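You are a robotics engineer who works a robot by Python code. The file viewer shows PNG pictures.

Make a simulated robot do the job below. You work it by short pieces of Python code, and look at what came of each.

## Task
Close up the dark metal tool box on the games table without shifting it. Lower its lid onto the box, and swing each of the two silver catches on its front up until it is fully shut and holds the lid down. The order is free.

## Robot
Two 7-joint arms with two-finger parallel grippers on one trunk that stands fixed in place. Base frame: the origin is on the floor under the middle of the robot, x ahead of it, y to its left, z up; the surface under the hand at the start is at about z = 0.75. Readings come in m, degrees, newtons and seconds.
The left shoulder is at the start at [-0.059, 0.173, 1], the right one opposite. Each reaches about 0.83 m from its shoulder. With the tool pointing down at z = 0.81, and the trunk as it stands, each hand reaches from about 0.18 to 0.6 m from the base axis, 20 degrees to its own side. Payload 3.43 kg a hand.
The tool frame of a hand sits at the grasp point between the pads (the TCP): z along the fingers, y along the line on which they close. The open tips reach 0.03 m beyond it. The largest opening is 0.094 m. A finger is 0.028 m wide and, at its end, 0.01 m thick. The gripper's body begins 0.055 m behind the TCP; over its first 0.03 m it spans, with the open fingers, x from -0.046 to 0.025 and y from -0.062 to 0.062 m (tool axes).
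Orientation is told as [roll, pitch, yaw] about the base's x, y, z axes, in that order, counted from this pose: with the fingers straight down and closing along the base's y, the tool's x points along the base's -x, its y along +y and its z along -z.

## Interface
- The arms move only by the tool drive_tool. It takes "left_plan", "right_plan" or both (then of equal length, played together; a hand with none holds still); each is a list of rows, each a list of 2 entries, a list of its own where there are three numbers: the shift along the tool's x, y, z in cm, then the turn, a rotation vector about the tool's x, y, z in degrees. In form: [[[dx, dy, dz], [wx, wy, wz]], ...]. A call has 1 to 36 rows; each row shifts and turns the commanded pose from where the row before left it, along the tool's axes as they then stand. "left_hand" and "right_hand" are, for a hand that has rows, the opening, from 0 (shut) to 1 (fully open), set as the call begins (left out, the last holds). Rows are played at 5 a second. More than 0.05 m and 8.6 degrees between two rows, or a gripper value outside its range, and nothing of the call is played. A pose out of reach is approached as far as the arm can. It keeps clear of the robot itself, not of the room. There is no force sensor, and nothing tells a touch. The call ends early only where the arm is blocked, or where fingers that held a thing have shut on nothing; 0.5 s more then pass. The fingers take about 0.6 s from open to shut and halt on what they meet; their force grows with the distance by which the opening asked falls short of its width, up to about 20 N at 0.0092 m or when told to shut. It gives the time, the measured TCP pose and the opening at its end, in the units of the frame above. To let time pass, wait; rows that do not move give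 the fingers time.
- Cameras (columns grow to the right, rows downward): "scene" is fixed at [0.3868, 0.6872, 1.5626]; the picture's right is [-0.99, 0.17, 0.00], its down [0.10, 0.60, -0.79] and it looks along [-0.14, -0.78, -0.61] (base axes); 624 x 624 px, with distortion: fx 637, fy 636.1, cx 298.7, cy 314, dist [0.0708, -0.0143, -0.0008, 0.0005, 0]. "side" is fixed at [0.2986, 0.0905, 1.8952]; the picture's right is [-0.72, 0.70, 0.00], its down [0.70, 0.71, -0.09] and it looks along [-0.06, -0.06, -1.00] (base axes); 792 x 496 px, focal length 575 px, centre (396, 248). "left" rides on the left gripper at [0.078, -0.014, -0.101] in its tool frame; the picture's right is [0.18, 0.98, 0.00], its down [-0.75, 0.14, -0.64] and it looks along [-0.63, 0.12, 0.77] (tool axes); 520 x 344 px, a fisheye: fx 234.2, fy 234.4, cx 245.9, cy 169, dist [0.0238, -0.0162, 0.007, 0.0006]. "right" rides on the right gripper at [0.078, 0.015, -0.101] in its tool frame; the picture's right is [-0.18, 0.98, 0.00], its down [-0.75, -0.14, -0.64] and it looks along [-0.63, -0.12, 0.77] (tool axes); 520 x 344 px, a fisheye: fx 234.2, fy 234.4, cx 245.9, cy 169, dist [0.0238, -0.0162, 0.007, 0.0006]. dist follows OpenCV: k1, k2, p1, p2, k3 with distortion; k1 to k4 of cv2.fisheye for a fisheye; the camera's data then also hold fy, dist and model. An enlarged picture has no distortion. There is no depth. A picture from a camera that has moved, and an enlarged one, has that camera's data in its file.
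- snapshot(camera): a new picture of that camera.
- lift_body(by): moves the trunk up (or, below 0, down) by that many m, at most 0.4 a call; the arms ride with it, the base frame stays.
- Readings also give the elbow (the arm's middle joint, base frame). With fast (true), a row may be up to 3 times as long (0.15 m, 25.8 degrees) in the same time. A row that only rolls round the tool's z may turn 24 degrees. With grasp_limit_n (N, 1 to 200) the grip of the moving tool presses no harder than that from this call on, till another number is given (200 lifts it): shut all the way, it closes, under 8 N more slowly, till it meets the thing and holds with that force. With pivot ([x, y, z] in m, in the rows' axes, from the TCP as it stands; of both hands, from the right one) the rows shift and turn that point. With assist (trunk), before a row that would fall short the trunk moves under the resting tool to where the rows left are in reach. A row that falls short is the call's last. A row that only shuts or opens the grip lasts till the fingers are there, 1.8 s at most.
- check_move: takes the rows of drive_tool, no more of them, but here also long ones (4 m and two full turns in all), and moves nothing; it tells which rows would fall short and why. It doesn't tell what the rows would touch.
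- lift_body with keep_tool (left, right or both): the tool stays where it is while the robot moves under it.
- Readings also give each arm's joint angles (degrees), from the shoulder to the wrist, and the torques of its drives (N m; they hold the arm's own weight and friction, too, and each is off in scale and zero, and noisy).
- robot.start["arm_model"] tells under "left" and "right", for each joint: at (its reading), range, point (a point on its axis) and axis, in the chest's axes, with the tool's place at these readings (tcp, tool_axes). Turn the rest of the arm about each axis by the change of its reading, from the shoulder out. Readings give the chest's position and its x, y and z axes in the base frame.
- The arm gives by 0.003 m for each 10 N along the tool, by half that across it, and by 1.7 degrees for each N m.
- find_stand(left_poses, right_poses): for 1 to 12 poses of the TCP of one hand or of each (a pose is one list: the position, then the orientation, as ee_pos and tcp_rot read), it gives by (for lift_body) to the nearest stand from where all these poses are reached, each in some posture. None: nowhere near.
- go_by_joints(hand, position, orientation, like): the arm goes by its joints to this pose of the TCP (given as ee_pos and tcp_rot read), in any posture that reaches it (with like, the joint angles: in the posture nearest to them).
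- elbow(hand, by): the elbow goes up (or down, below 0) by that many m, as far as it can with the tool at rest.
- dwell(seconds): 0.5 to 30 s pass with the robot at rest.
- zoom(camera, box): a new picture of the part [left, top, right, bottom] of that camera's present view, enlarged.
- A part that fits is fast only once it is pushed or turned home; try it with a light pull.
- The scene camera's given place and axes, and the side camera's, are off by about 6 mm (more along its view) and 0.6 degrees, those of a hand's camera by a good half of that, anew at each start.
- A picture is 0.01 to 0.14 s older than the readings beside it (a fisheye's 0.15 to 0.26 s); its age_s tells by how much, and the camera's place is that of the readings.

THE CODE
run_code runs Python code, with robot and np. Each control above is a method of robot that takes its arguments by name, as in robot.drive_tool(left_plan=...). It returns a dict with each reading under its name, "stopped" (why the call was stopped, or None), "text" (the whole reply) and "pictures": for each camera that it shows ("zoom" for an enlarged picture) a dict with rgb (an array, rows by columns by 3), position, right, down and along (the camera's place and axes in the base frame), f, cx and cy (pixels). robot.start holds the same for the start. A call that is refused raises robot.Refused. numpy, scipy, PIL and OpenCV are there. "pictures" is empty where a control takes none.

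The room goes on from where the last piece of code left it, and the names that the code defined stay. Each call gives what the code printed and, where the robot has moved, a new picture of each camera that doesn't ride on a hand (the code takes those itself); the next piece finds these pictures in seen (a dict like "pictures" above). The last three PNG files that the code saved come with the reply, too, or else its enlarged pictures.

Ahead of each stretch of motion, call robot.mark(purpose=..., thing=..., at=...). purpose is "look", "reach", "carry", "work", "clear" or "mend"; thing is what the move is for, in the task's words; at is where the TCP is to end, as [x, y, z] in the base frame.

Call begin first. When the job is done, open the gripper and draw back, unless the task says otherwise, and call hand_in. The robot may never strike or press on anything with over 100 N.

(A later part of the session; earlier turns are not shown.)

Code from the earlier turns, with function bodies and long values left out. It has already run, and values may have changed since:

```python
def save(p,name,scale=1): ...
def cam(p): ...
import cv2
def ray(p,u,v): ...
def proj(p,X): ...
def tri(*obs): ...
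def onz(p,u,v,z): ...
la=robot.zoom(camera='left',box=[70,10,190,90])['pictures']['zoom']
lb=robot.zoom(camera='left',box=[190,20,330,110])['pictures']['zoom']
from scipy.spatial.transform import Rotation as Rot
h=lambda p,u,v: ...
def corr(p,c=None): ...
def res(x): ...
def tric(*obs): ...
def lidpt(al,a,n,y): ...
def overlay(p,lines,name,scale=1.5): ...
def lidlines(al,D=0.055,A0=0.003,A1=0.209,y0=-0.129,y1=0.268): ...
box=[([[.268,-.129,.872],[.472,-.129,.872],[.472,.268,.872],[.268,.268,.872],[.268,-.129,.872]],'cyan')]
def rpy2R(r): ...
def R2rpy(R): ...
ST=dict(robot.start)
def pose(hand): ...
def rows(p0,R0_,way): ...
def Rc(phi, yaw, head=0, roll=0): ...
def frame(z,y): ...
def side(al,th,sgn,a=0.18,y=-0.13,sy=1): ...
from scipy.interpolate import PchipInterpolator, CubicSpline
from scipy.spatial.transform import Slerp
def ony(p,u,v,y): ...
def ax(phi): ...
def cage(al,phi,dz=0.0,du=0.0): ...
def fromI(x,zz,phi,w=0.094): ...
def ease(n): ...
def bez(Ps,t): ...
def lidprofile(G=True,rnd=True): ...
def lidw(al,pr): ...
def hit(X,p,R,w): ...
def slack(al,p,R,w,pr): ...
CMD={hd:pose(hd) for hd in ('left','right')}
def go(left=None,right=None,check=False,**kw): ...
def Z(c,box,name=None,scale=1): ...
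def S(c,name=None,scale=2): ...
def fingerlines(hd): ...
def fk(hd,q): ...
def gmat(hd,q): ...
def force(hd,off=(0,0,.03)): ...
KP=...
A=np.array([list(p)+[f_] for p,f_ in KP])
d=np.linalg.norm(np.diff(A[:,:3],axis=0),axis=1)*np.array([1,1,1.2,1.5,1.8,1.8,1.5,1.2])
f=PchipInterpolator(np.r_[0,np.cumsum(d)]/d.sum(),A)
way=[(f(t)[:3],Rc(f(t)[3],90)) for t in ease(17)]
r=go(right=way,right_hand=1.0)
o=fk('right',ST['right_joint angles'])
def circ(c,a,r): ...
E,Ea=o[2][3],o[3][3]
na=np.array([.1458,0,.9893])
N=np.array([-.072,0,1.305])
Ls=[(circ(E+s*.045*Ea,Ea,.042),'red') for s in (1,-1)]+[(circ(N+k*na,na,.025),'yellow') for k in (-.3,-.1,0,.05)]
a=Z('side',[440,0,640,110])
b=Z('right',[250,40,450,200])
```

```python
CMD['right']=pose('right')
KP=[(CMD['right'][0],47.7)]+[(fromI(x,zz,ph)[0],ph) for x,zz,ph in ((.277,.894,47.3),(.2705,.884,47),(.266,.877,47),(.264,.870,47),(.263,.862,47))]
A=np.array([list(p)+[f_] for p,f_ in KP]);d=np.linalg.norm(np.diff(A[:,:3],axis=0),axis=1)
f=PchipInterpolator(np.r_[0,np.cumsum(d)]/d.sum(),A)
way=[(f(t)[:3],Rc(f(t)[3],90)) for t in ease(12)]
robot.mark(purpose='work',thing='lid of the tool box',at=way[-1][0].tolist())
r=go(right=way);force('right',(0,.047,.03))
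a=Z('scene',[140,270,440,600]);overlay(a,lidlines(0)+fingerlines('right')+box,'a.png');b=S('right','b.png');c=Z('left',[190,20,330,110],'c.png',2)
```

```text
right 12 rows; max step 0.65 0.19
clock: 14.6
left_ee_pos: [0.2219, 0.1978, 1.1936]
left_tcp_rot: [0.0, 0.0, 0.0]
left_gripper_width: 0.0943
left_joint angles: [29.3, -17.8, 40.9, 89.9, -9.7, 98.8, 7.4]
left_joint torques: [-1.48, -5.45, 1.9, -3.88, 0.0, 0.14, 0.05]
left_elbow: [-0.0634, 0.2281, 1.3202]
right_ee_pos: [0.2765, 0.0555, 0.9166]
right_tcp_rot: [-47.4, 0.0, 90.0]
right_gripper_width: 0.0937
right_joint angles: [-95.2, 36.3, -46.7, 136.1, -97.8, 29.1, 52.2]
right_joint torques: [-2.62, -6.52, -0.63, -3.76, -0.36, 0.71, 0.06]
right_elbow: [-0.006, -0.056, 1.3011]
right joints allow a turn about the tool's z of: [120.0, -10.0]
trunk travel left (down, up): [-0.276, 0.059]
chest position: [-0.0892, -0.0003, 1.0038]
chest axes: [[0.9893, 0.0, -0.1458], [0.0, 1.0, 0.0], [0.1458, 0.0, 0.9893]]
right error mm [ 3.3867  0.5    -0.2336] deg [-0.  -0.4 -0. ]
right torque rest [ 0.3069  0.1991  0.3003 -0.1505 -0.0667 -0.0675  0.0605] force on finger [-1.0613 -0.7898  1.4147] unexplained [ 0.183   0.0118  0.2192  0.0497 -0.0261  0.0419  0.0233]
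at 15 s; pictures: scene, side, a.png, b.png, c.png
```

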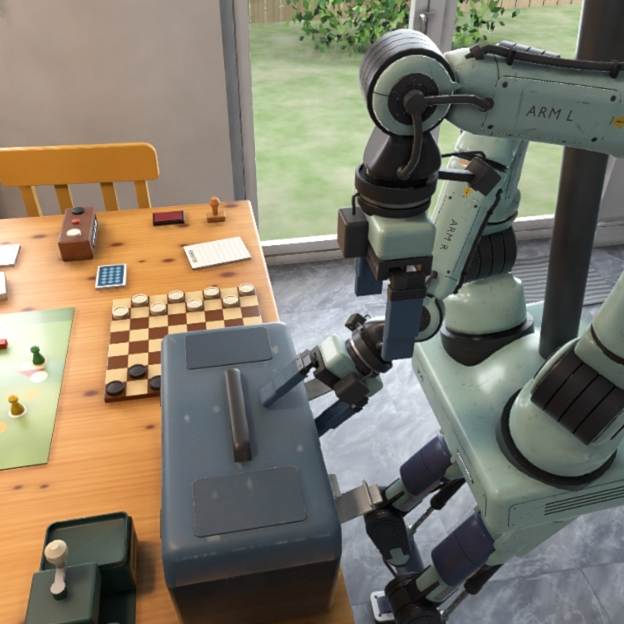

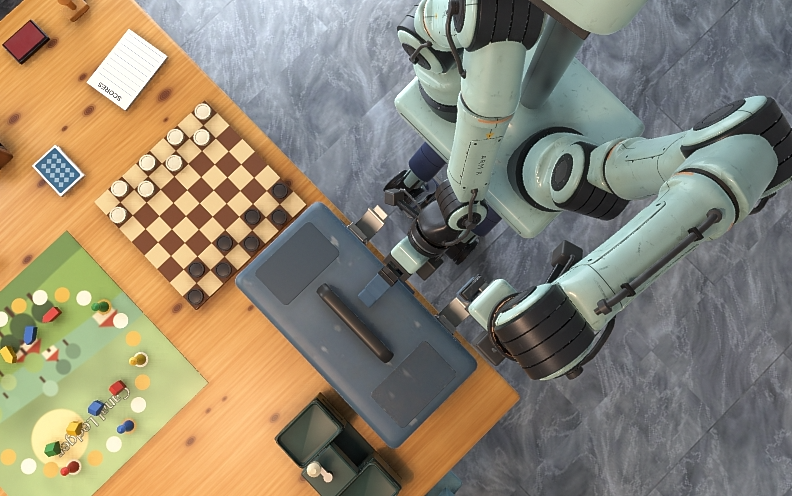

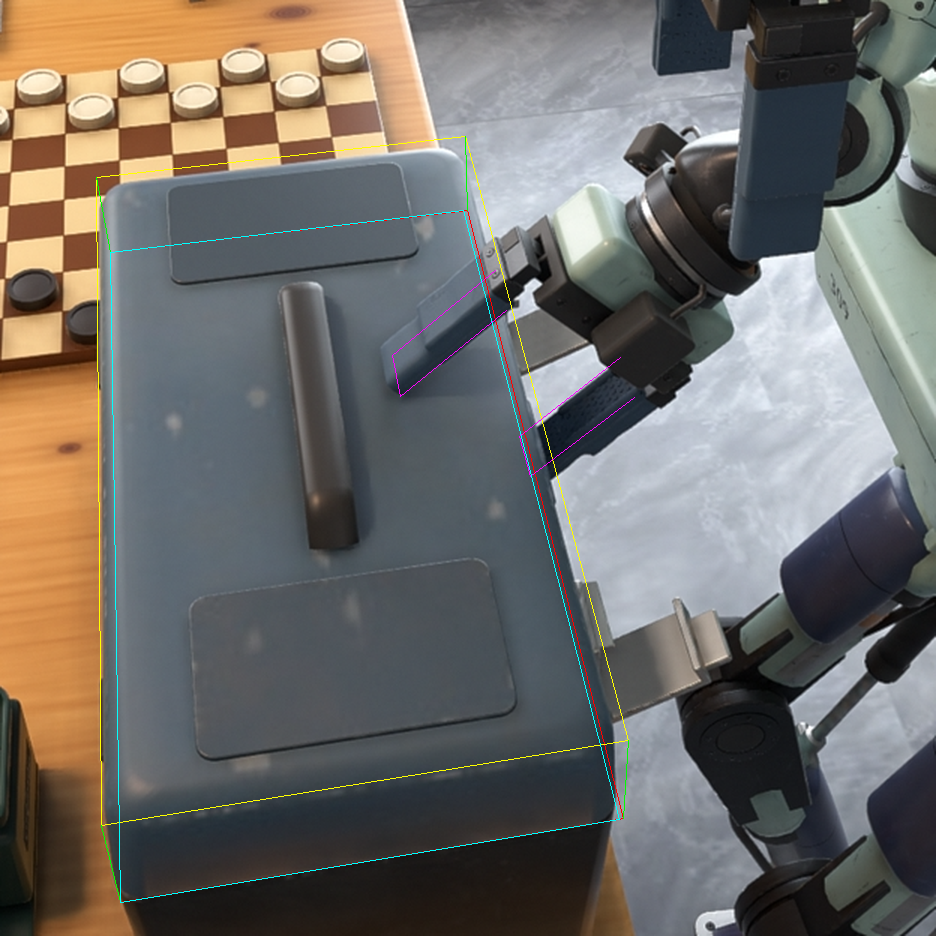

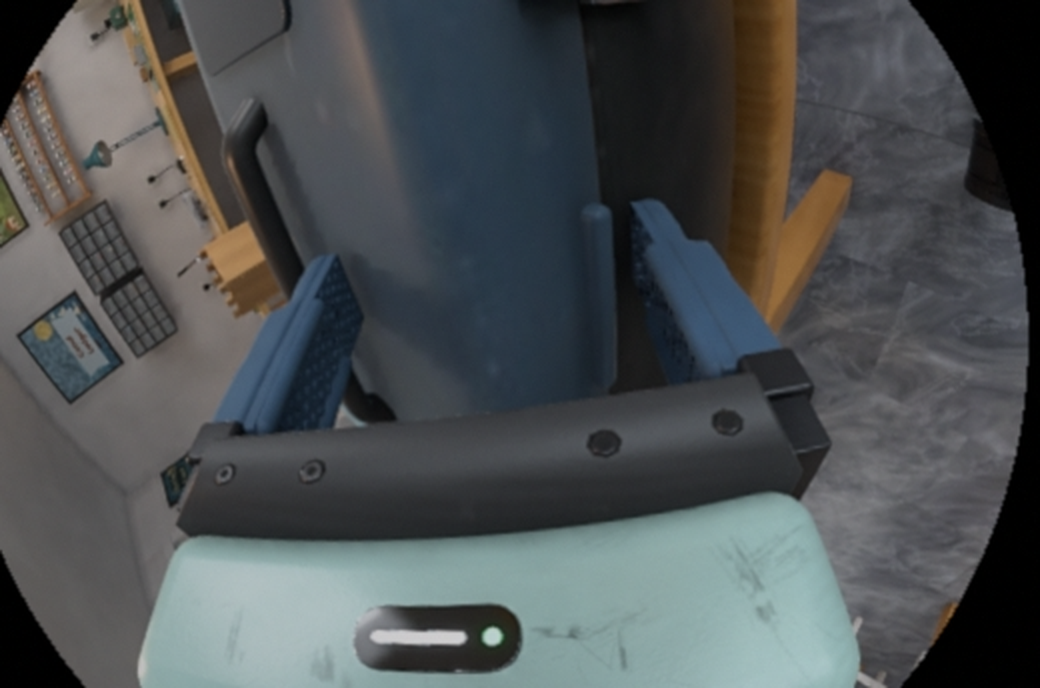

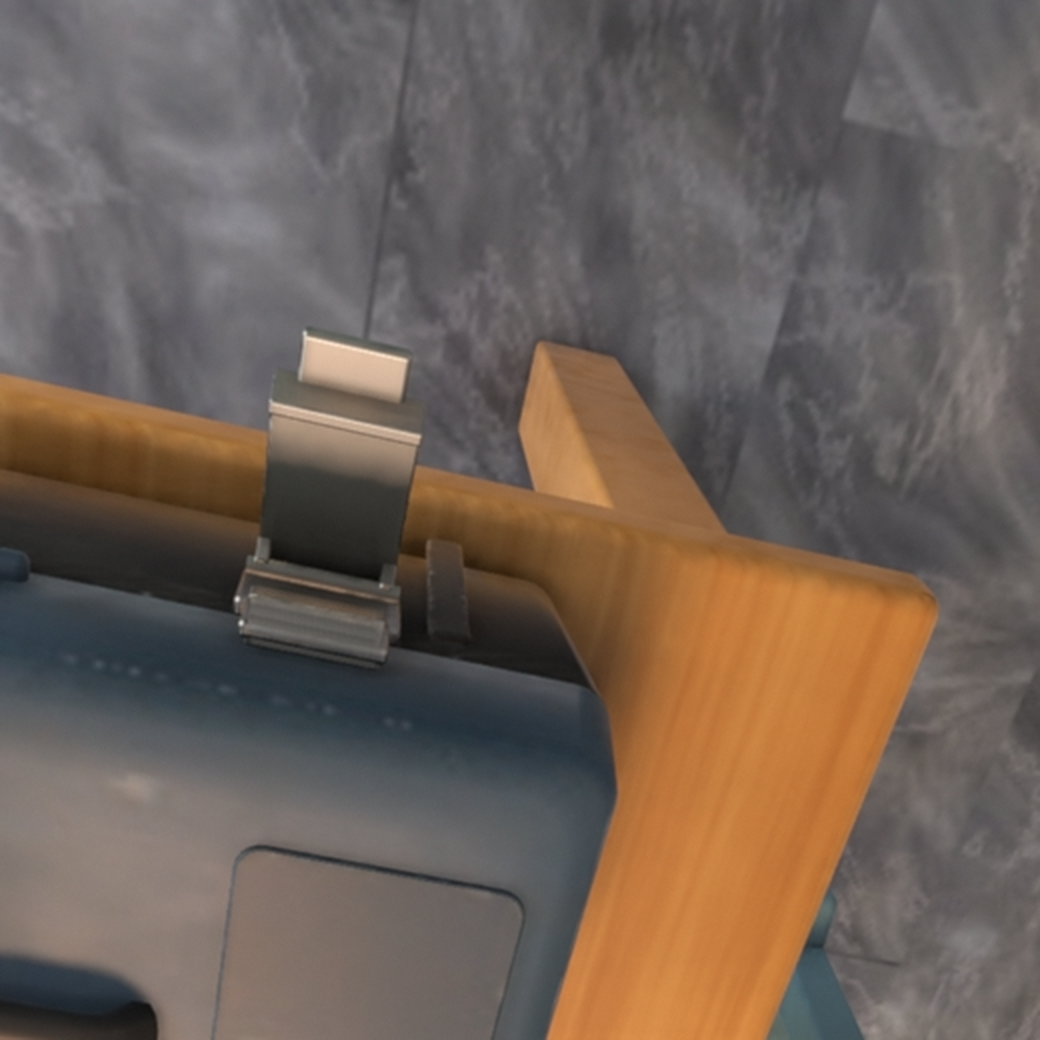

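```python
def best(hd):
    o=fk(hd,ST[hd+'_joint angles']);p,R=pose(hd)
    c=robot.snapshot(camera=hd)['pictures'][hd]['position']-R@np.array([.078,.0143 if hd=='right' else -.0143,-.1003])
    print(hd,'reading',p,'joints',o[0]-[0,0,.0007],'camera',c,'cmd',CMD[hd][0])
    return (p+o[0]-[0,0,.0007]+c)/3,R
CMD['right']=best('right')
a=Z('scene',[300,455,400,545],'a.png',1.5);b=Z('right',[230,0,420,60],'b.png',2);c=Z('side',[320,190,410,260],'c.png',1.5)
def tip(x,y,z,phi,yaw=90):
    R=Rc(phi,yaw);return np.array([x,y,z])-.03*R[:,2],R
YR,YLc=-0.0418,0.1813
p0,Ra=CMD['right'];p1,R1=tip(.232,.045,.905,25)
sl=Slerp([0,1],Rot.from_matrix([Ra,R1]))
w1=[(bez([p0,p0+[-.025,0,.003],p1],t),sl(t*t*.5+t*.5).as_matrix()) for t in ease(7)]
for p,R in w1: print(p+R@[0,.047,.03],p+R@[0,-.047,.03],p+R@[0,-.057,.03])
p2,R2=tip(.180,YR,.850,8)
sl=Slerp([0,1],Rot.from_matrix([R1,R2]))
w2=[(bez([p1,p1+[-.035,-.02,0],p2+[-.004,.01,.03],p2],t),sl(1-(1-t)**2).as_matrix()) for t in ease(10)]
go(right=w1+w2+[tip(.21,YR,.88,9),tip(.24,YR,.893,10)],check=True)
```

```text
right reading [0.2765 0.0555 0.9166] joints [0.2754 0.0553 0.9162] camera [0.2759 0.0556 0.9155] cmd [0.2731 0.055  0.9168]
[0.2628 0.0554 0.8617] [0.3272 0.0554 0.9301] [0.3341 0.0554 0.9374]
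[0.2535 0.0551 0.8633] [0.3203 0.0551 0.9295] [0.3274 0.0551 0.9365]
[0.2397 0.0538 0.8665] [0.3103 0.0538 0.9285] [0.3179 0.0538 0.9351]
[0.2232 0.0516 0.8714] [0.2988 0.0516 0.9273] [0.3068 0.0516 0.9332]
[0.207  0.0487 0.8774] [0.2873 0.0487 0.9261] [0.2959 0.0487 0.9313]
[0.1944 0.0461 0.8828] [0.2783 0.0461 0.9252] [0.2872 0.0461 0.9297]
[0.1894 0.045  0.8851] [0.2746 0.045  0.9249] [0.2837 0.045  0.9291]
right 19 rows; max step 4.2 5.27
every row is in reach
at 15 s; pictures: scene, side, a.png, b.png, c.png
```

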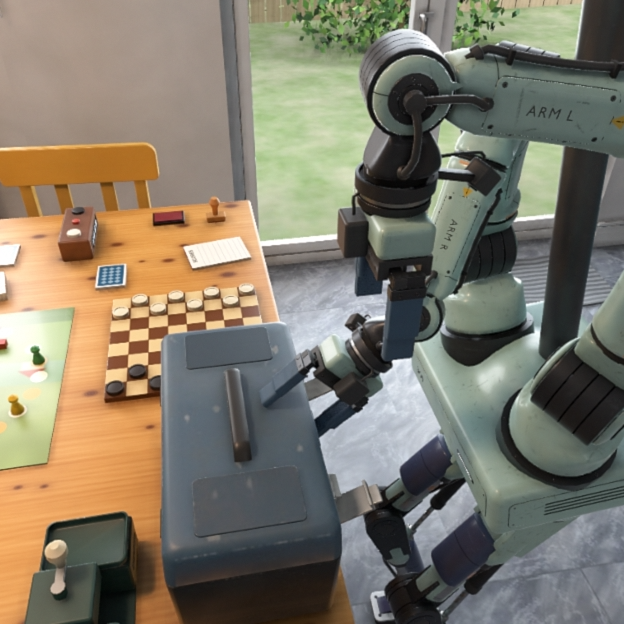

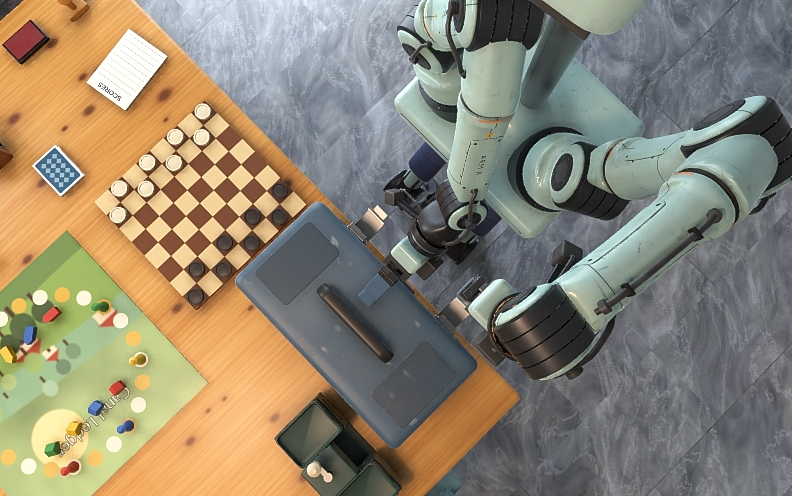

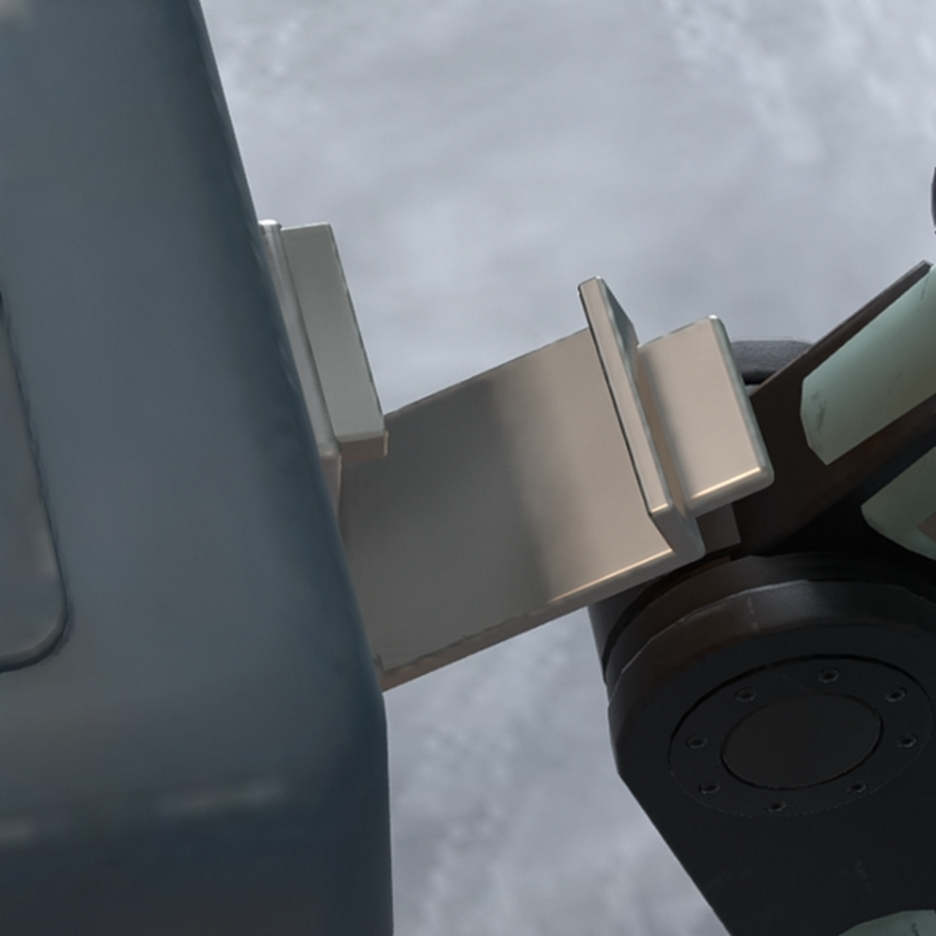

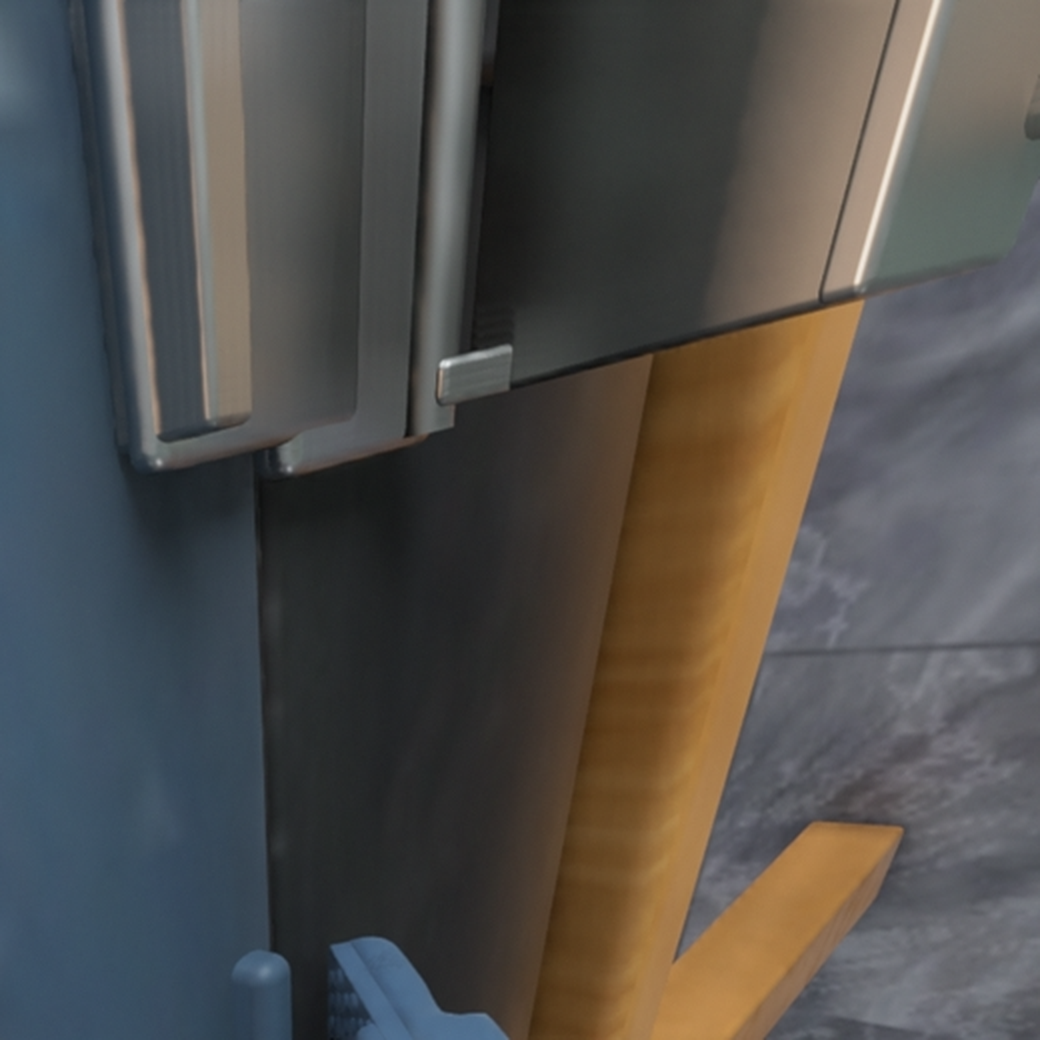

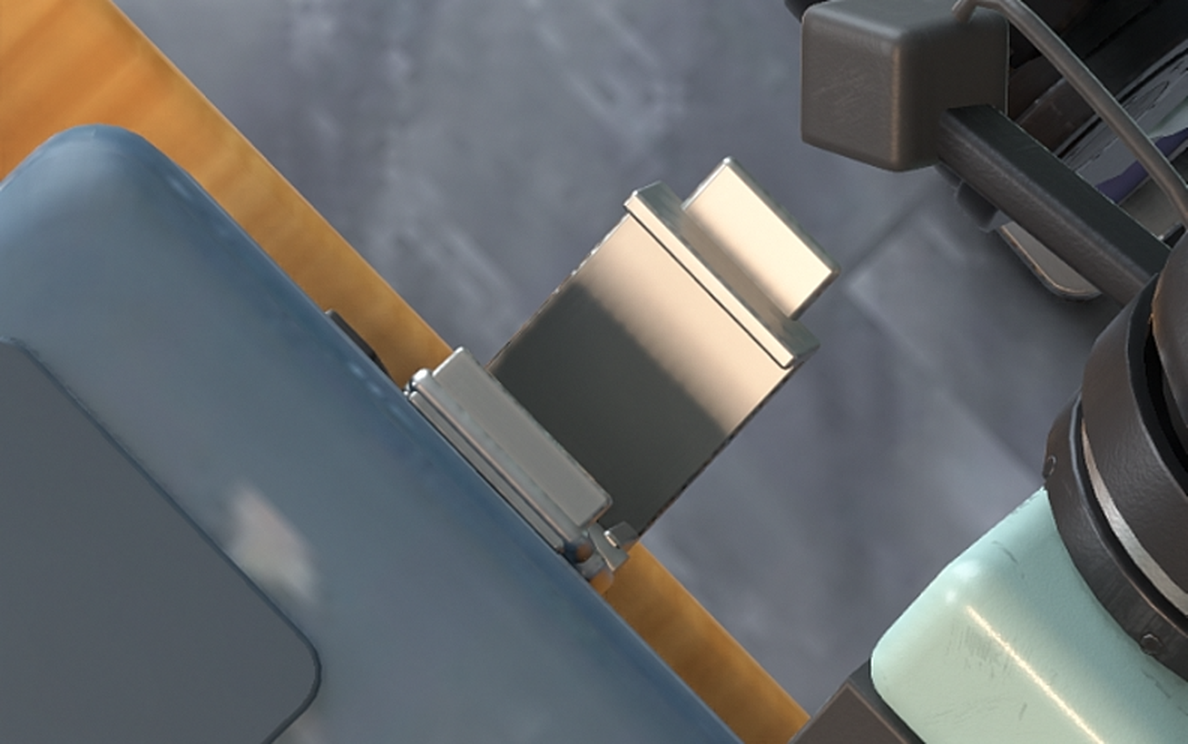

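```python
print('lip L',ony(a,384/1.5,432/1.5,.199),ony(a,329/1.5,223/1.5,.1638))
print('lip R',tric((b,208/2,422/2),(c,611/1.5,501/1.5)),'pin',tric((b,433/2,432/2),(c,618/1.5,566/1.5)))
p1,R1=tip(.228,.04,.922,25)
sl=Slerp([0,1],Rot.from_matrix([Ra,R1]))
w1=[(bez([p0,p0+[-.022,0,.008],p1],t),sl(t*t*.5+t*.5).as_matrix()) for t in ease(8)]
for p,R in w1: print(p+R@[0,.047,.03],p+R@[0,-.047,.03])
p2,R2=tip(.181,YR,.851,8)
sl=Slerp([0,1],Rot.from_matrix([R1,R2]))
w2=[(bez([p1,p1+[-.035,-.025,0],p2+[-.006,.005,.035],p2],t),sl(1-(1-t)**2).as_matrix()) for t in ease(11)]
robot.mark(purpose='clear',thing='lid of the tool box',at=p1.tolist())
r=go(right=w1)
if r and r['stopped'] is None:
    robot.mark(purpose='reach',thing='right silver catch',at=p2.tolist())
    r=go(right=w2,right_hand=0.0);best('right');force('right')
a=Z('scene',[280,330,400,440],'a.png',1.5);b=Z('right',[130,40,330,200],'b.png',2);c=Z('left',[70,10,190,90],'c.png',2)
```

```text
lip L [0.2552 0.199  0.8943] [0.2548 0.1638 0.894 ]
lip R (array([ 0.2555, -0.024 ,  0.8934]), array([0.0002, 0.0002])) pin (array([ 0.2604, -0.0198,  0.8464]), array([0.0009, 0.0009]))
[0.2638 0.0554 0.862 ] [0.328  0.0554 0.9306]
[0.257  0.0551 0.8645] [0.323  0.0551 0.9314]
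[0.2462 0.0539 0.8689] [0.3152 0.0539 0.9327]
[0.2321 0.0516 0.8755] [0.3052 0.0516 0.9346]
[0.2164 0.0482 0.8837] [0.2938 0.0482 0.9369]
[0.2013 0.0445 0.8923] [0.2827 0.0445 0.9393]
[0.1899 0.0413 0.8993] [0.274  0.0413 0.9411]
[0.1854 0.04   0.9021] [0.2706 0.04   0.9419]
right 8 rows; max step 1.39 4.53
clock: 16.8
left_ee_pos: [0.2218, 0.1978, 1.1937]
left_tcp_rot: [0.0, 0.0, 0.0]
left_gripper_width: 0.0943
left_joint angles: [29.3, -17.8, 40.9, 89.9, -9.7, 98.8, 7.4]
left_joint torques: [-1.33, -5.33, 1.87, -3.99, -0.03, 0.14, 0.03]
left_elbow: [-0.0634, 0.2281, 1.3202]
right_ee_pos: [0.2145, 0.041, 0.9485]
right_tcp_rot: [-25.0, -0.2, 90.0]
right_gripper_width: 0.0937
right_joint angles: [-88.9, 15.9, -35.2, 132.8, -49.0, 39.6, -0.8]
right_joint torques: [-2.33, -4.64, 1.5, -5.0, -0.3, 0.1, 0.03]
right_elbow: [0.011, -0.1663, 1.3183]
right joints allow a turn about the tool's z of: [180.0, -180.0]
trunk travel left (down, up): [-0.276, 0.059]
chest position: [-0.0893, -0.0003, 1.0038]
chest axes: [[0.9893, 0.0, -0.1457], [0.0, 1.0, 0.0], [0.1457, 0.0, 0.9893]]
right error mm [-0.8215  1.     -0.6892] deg [ 0.2 -0.  -0. ]
right 11 rows; max step 1.78 3.04
clock: 19.4
left_ee_pos: [0.2218, 0.1977, 1.1937]
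left_tcp_rot: [0.0, 0.0, 0.0]
left_gripper_width: 0.0943
left_joint angles: [29.3, -17.8, 40.9, 89.9, -9.7, 98.8, 7.4]
left_joint torques: [-1.33, -5.38, 1.79, -3.91, 0.03, 0.12, 0.03]
left_elbow: [-0.0634, 0.2281, 1.3202]
right_ee_pos: [0.1749, -0.0436, 0.8808]
right_tcp_rot: [-8.1, 0.1, 90.0]
right_gripper_width: 0.0
right_joint angles: [-74.7, 11.5, -36.9, 144.4, -38.6, 31.2, -20.3]
right_joint torques: [-2.1, -3.14, 1.42, -3.54, -0.16, -0.1, 0.07]
right_elbow: [0.0315, -0.2035, 1.3089]
right joints allow a turn about the tool's z of: [210.0, -160.0]
trunk travel left (down, up): [-0.276, 0.059]
chest position: [-0.0893, -0.0003, 1.0038]
chest axes: [[0.9893, 0.0, -0.1457], [0.0, 1.0, 0.0], [0.1457, 0.0, 0.9893]]
right error mm [-1.9248 -1.8     0.092 ] deg [-0.1    -0.1     0.0001]
right reading [ 0.1749 -0.0436  0.8808] joints [ 0.1762 -0.0431  0.88  ] camera [ 0.1751 -0.0431  0.8802] cmd [ 0.1768 -0.0418  0.8807]
right torque rest [ 0.29   -0.1822  0.1398 -0.2211 -0.0687 -0.0372  0.0701] force on finger [-0.4038 -0.0016 -0.4074] unexplained [ 0.3029 -0.0809  0.1554  0.0226 -0.0166  0.0004  0.0701]
at 19 s; pictures: scene, side, a.png, b.png, c.png
```

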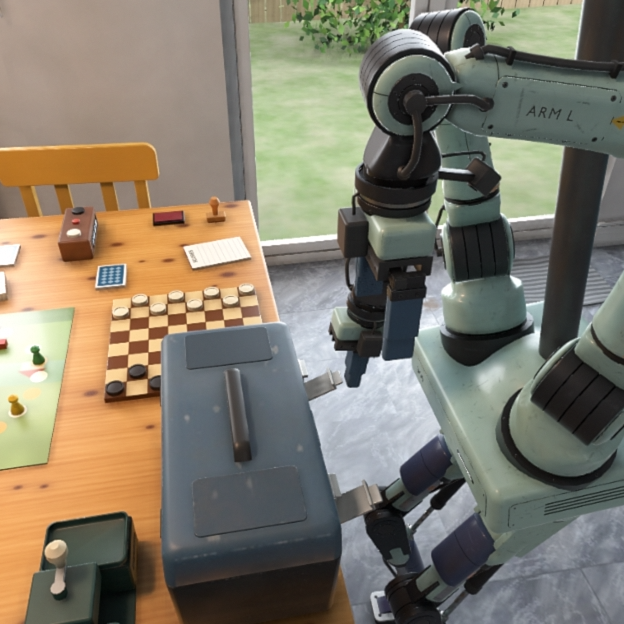

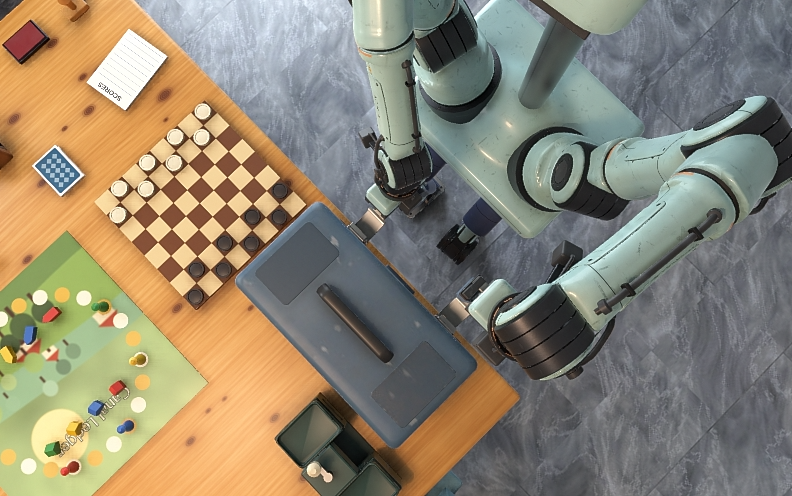

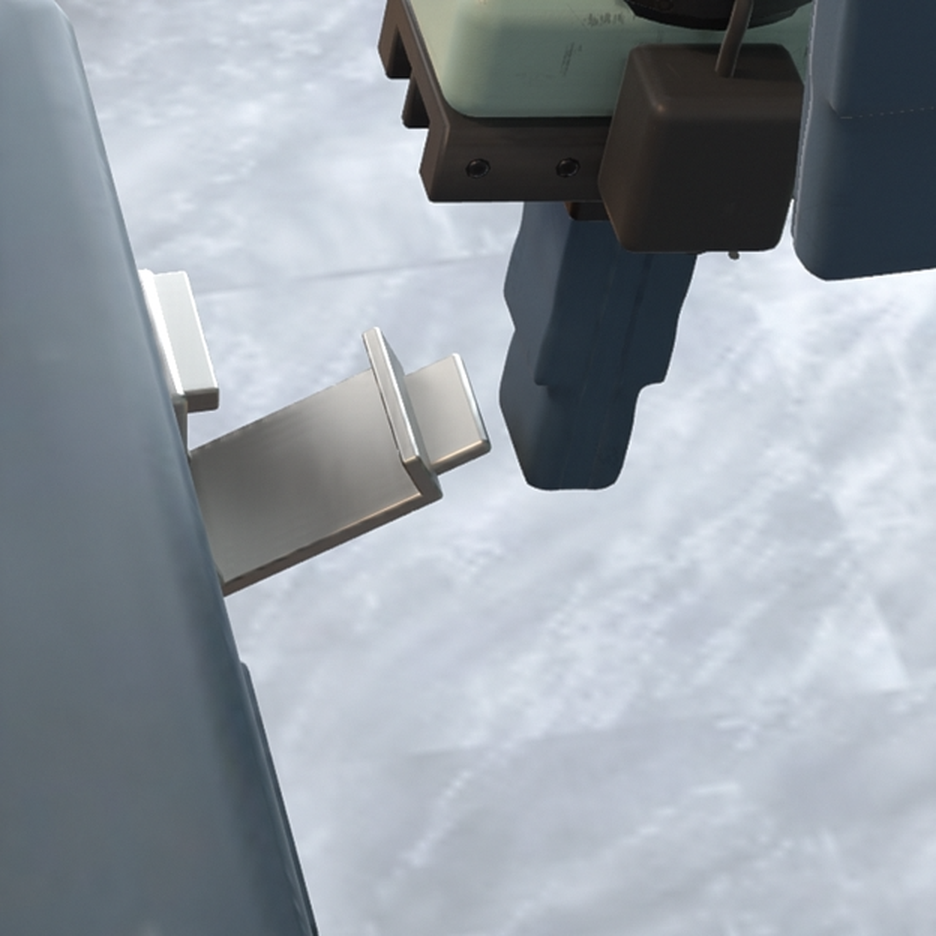

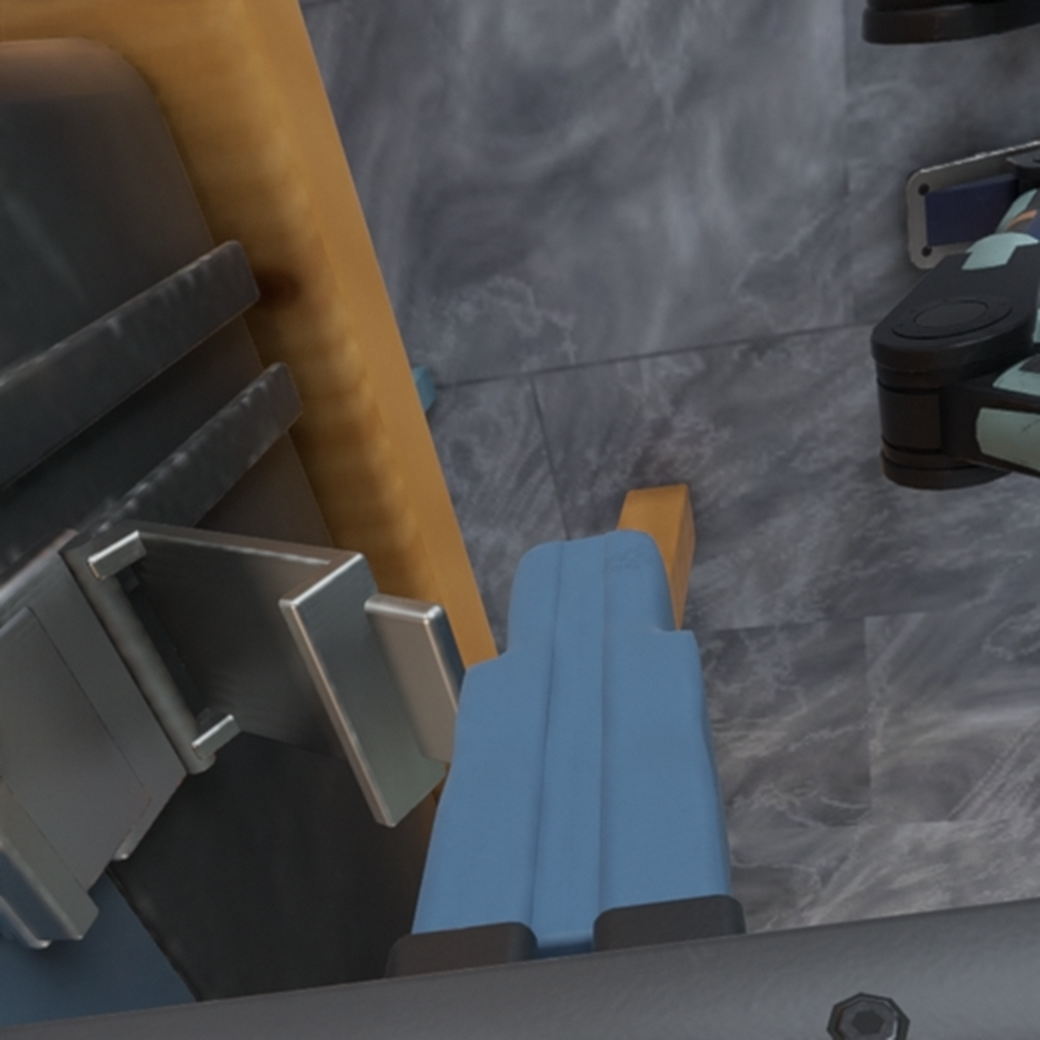

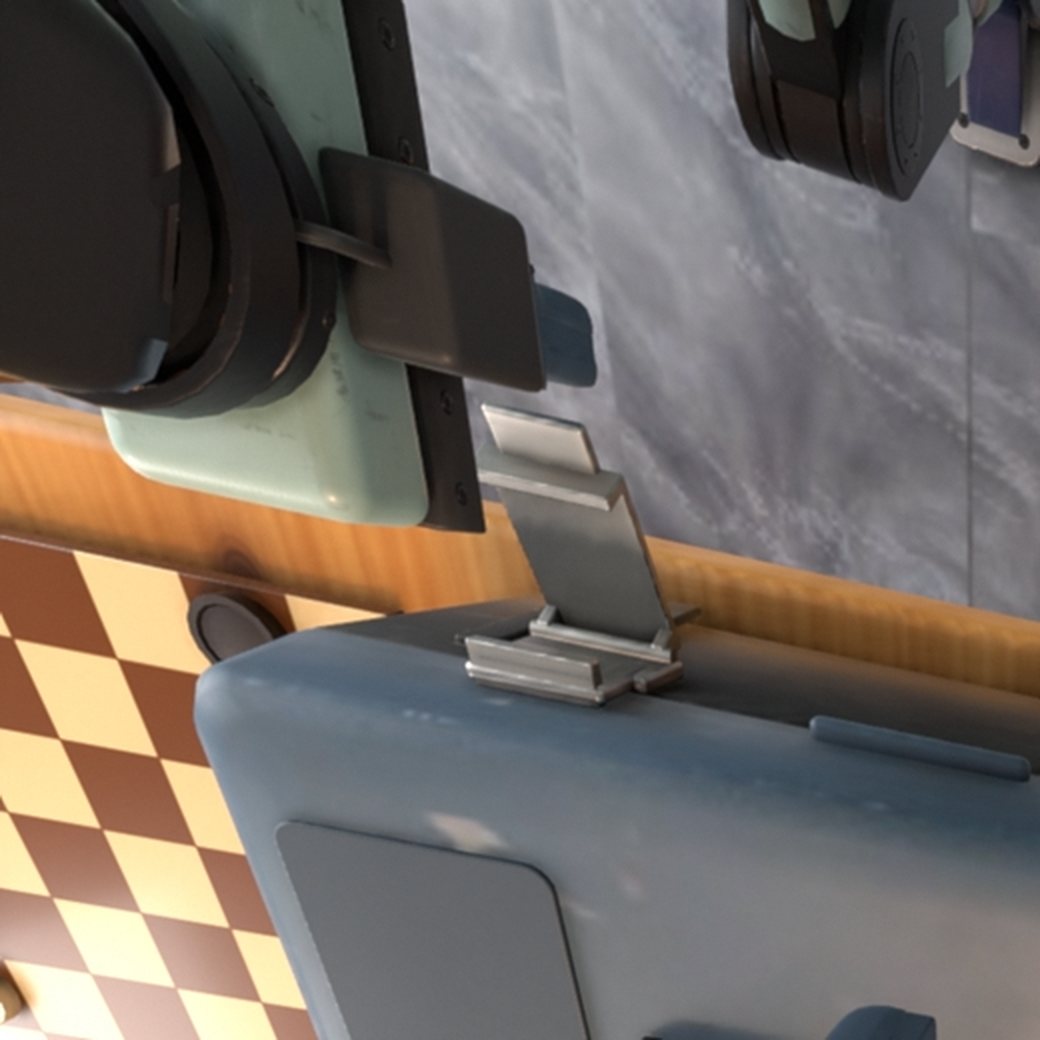

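```python
print('tab',ony(b,441/2,608/2,-.0555),'end outer',ony(b,361/2,556/2,-.0612),'hook',ony(b,283/2,601/2,-.0612),'pin',ony(b,75/2,545/2,-.0635),'lip',ony(b,82/2,938/2,-.0593))
print('finger',ony(b,527/2,552/2,-.0571),ony(b,655/2,538/2,-.0571))
PV=np.array([.260,0,.8465])
def cpt(ang,al,nr,y):
    t=np.radians(ang);return PV+al*np.array([-np.cos(t),0,np.sin(t)])+nr*np.array([np.sin(t),0,np.cos(t)])+[0,y,0]
def catchlines(ang,yc,col='red'):
    Ls=[]
    for s in (1,-1):
        Ls.append(([cpt(ang,a_,n_,yc+s*.0195) for a_,n_ in ((-.003,-.0086),(.0513,-.0086),(.0513,.0045),(.048,.0045),(.048,-.0055),(-.003,-.0055))],col))
    Ls.append(([cpt(ang,a_,-.0068,yc+y_) for a_,y_ in ((.0513,-.0135),(.0635,-.0135),(.0635,.0135),(.0513,.0135))],col))
    return Ls
def swing(hd,y,yaw,ph0,ph1,xend,n=16):
    p,R=CMD[hd];t0=p+.03*R[:,2];K=[[t0[0],t0[2],ph0]]
    for ang,d in ((24.3,.0165),(32,.015),(45,.0135),(60,.013),(75,.0135)):
        ph=ph0+(ph1-ph0)*min(1,(ang-18)/30);z,u=ax(ph)
        q=cpt(ang,.0637,-.009,0)-.0103*u+d*z;K.append([q[0],q[2],ph])
    K[1][1]=max(K[1][1],K[0][1]);K.append([xend,.894,ph1]);K=np.array(K);print(K)
    d=np.linalg.norm(np.diff(K[:,:2],axis=0),axis=1);f=PchipInterpolator(np.r_[0,np.cumsum(d)]/d.sum(),K)
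    return [tip(f(t)[0],t0[1]+(y-t0[1])*min(1,t*8),f(t)[1],f(t)[2],yaw) for t in ease(n)]
CMD['right']=(CMD['right'][0]+[-.001,-.001,-.0003],CMD['right'][1])
way=swing('right',YR,90,8,13,.238)
robot.mark(purpose='work',thing='right silver catch',at=way[-1][0].tolist())
r=go(right=way);best('right');force('right')
a=Z('scene',[270,320,380,425]);overlay(a,catchlines(90,YR),'a.png');b=Z('right',[150,40,330,200]);overlay(b,catchlines(90,YR),'b.png',2);c=Z('left',[70,10,190,90],'c.png',2)
```

```text
tab [ 0.1964 -0.0555  0.8638] end outer [ 0.2082 -0.0612  0.8574] hook [ 0.2157 -0.0612  0.8681] pin [ 0.2594 -0.0635  0.8472] lip [ 0.2132 -0.0593  0.9247]
finger [ 0.186  -0.0571  0.8534] [ 0.1679 -0.0571  0.8535]
[[ 0.18    0.8507  8.    ]
 [ 0.1907  0.8507  9.05  ]
 [ 0.1938  0.856  10.3333]
 [ 0.2015  0.8698 12.5   ]
 [ 0.2132  0.8822 13.    ]
 [ 0.2278  0.8902 13.    ]
 [ 0.238   0.894  13.    ]]
right 16 rows; max step 0.72 1.23
clock: 23.1
left_ee_pos: [0.2217, 0.1977, 1.1937]
left_tcp_rot: [0.0, 0.0, 0.0]
left_gripper_width: 0.0943
left_joint angles: [29.3, -17.8, 40.9, 89.9, -9.7, 98.8, 7.4]
left_joint torques: [-1.23, -5.47, 1.89, -3.77, 0.03, 0.13, 0.03]
left_elbow: [-0.0634, 0.2281, 1.3202]
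right_ee_pos: [0.2309, -0.042, 0.9217]
right_tcp_rot: [-12.8, 0.1, 89.9]
right_gripper_width: 0.0
right_joint angles: [-73.5, 9.0, -37.2, 134.9, -38.7, 38.5, -26.0]
right_joint torques: [-2.09, -3.61, 1.86, -5.1, -0.27, -0.26, -0.02]
right_elbow: [0.0312, -0.2171, 1.3085]
right joints allow a turn about the tool's z of: [250.0, -150.0]
trunk travel left (down, up): [-0.276, 0.059]
chest position: [-0.0893, -0.0003, 1.0038]
chest axes: [[0.9893, 0.0, -0.1456], [0.0, 1.0, 0.0], [0.1456, 0.0, 0.9893]]
right error mm [-0.3515 -0.2    -1.5311] deg [-0.0998  0.2001 -0.1002]
right reading [ 0.2309 -0.042   0.9217] joints [ 0.231  -0.0412  0.9222] camera [ 0.2327 -0.0422  0.9232] cmd [ 0.2313 -0.0418  0.9232]
right torque rest [ 0.4912 -0.707   0.2528 -1.0324 -0.1032 -0.1343 -0.0199] force on finger [-0.7496 -0.0017 -2.4875] unexplained [ 0.725  -0.1581  0.1244 -0.1041  0.0658 -0.0034 -0.0198]
at 23 s; pictures: scene, side, a.png, b.png, c.png
```

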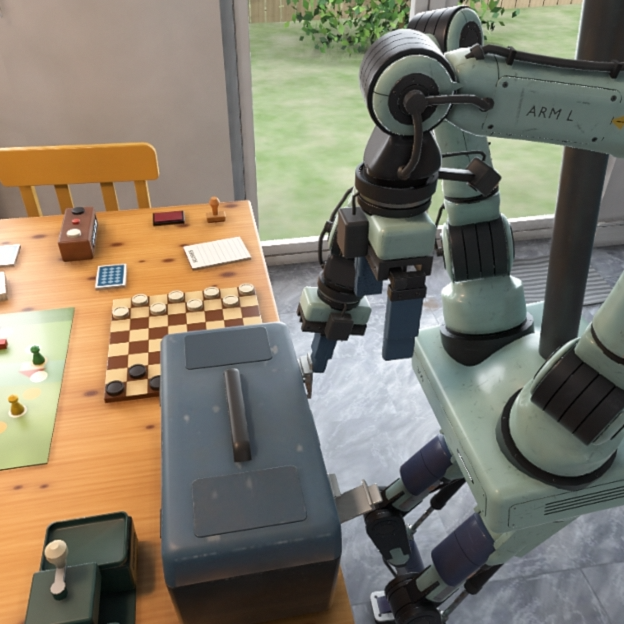

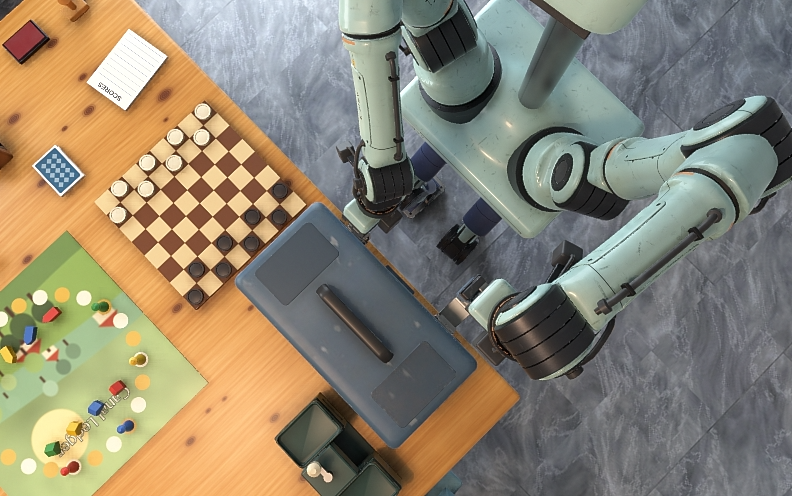

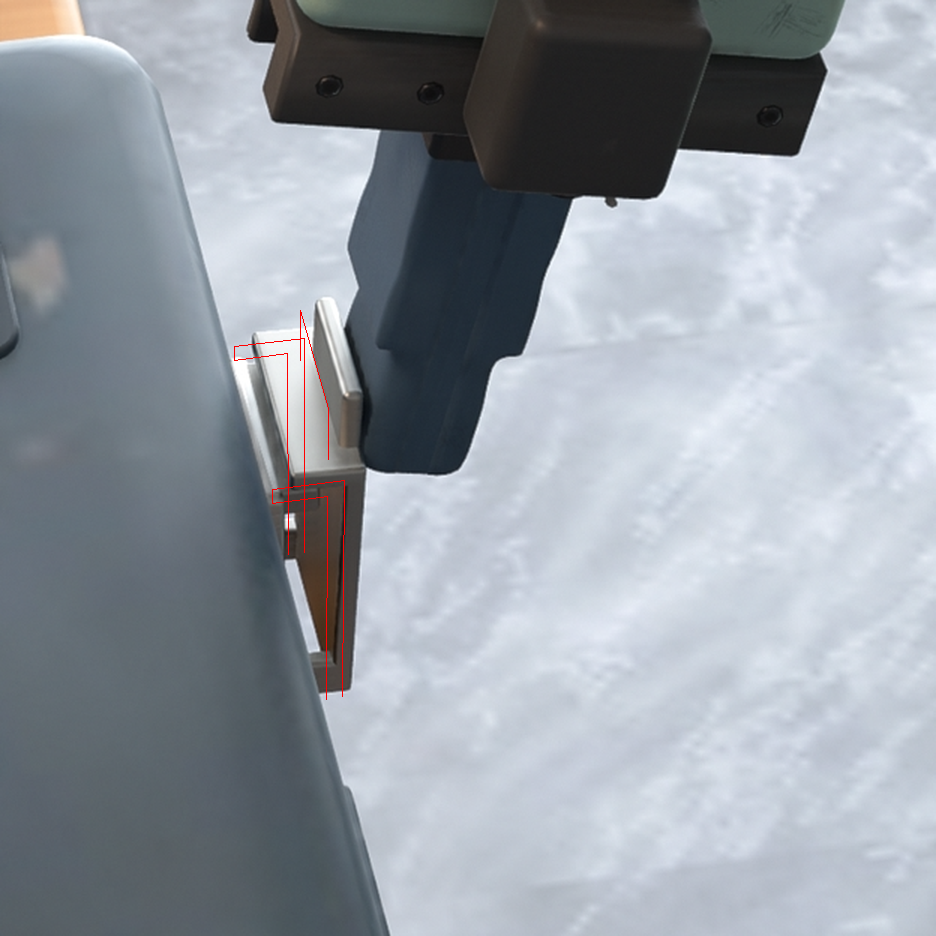

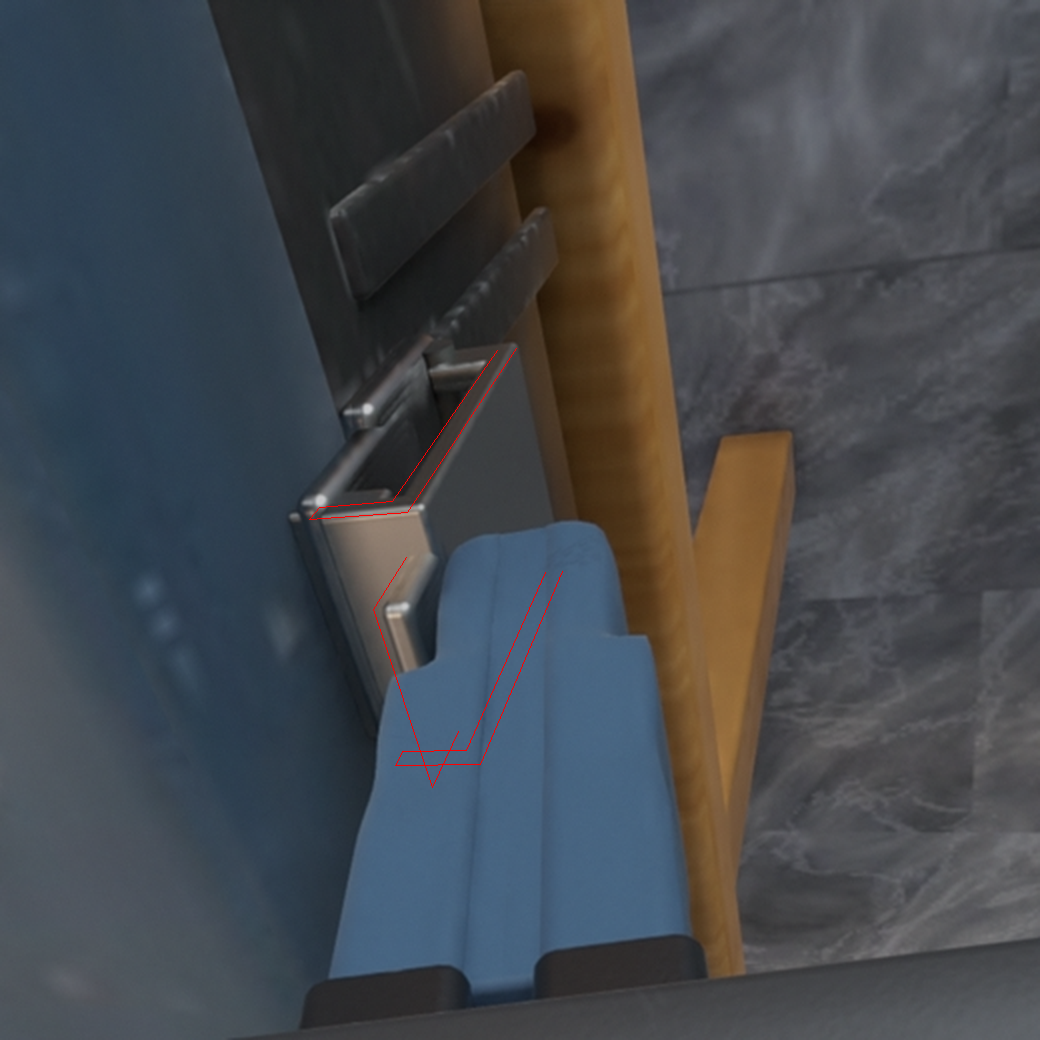

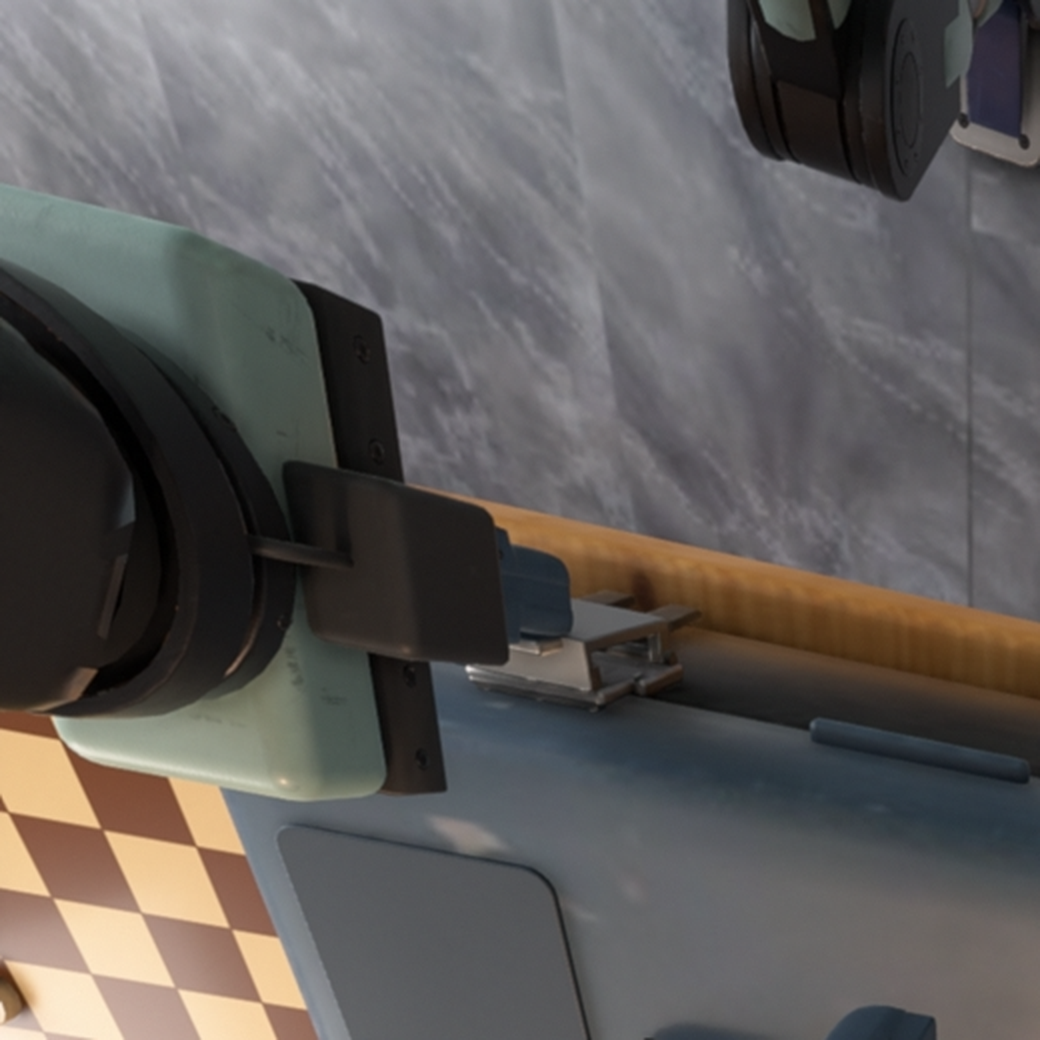

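```python
a=Z('scene',[292,345,337,405]);save(a,'a.png',1.6)
b=Z('right',[200,95,250,145]);save(b,'b.png',2)
c2=Z('left',[105,45,145,70]);save(c2,'c.png',2)
def shift(p,q,bx):
    l,t,r_,b_=bx
    A=cv2.cvtColor(np.asarray(p['rgb']).astype(np.uint8),cv2.COLOR_RGB2GRAY).astype(np.float32);B=cv2.cvtColor(np.asarray(q['rgb']).astype(np.uint8),cv2.COLOR_RGB2GRAY).astype(np.float32)
    T=cv2.resize(A[t:b_,l:r_],None,fx=5,fy=5,interpolation=cv2.INTER_CUBIC);I=cv2.resize(B[t-10:b_+10,l-10:r_+10],None,fx=5,fy=5,interpolation=cv2.INTER_CUBIC)
    _,v,_,loc=cv2.minMaxLoc(cv2.matchTemplate(I,T,cv2.TM_CCOEFF_NORMED));return np.array(loc)/5-10,round(v,2)
print('board',shift(la,c,(20,260,90,400)),'box edge',shift(la,c,(360,300,500,360)))
d=Z('left',[190,20,330,110]);print('table',shift(lb,d,(400,260,490,350)),'catchL',shift(lb,d,(125,155,220,225)),'rib',shift(lb,d,(208,262,280,320)))
```

```text
board (array([ 4.8, 10. ]), 0.2) box edge (array([-0.2,  0.8]), 0.99)
table (array([0., 0.]), 1.0) catchL (array([-0.4,  0.6]), 0.96) rib (array([-0.4,  0.4]), 0.99)
at 23 s; pictures: a.png, b.png, c.png
```

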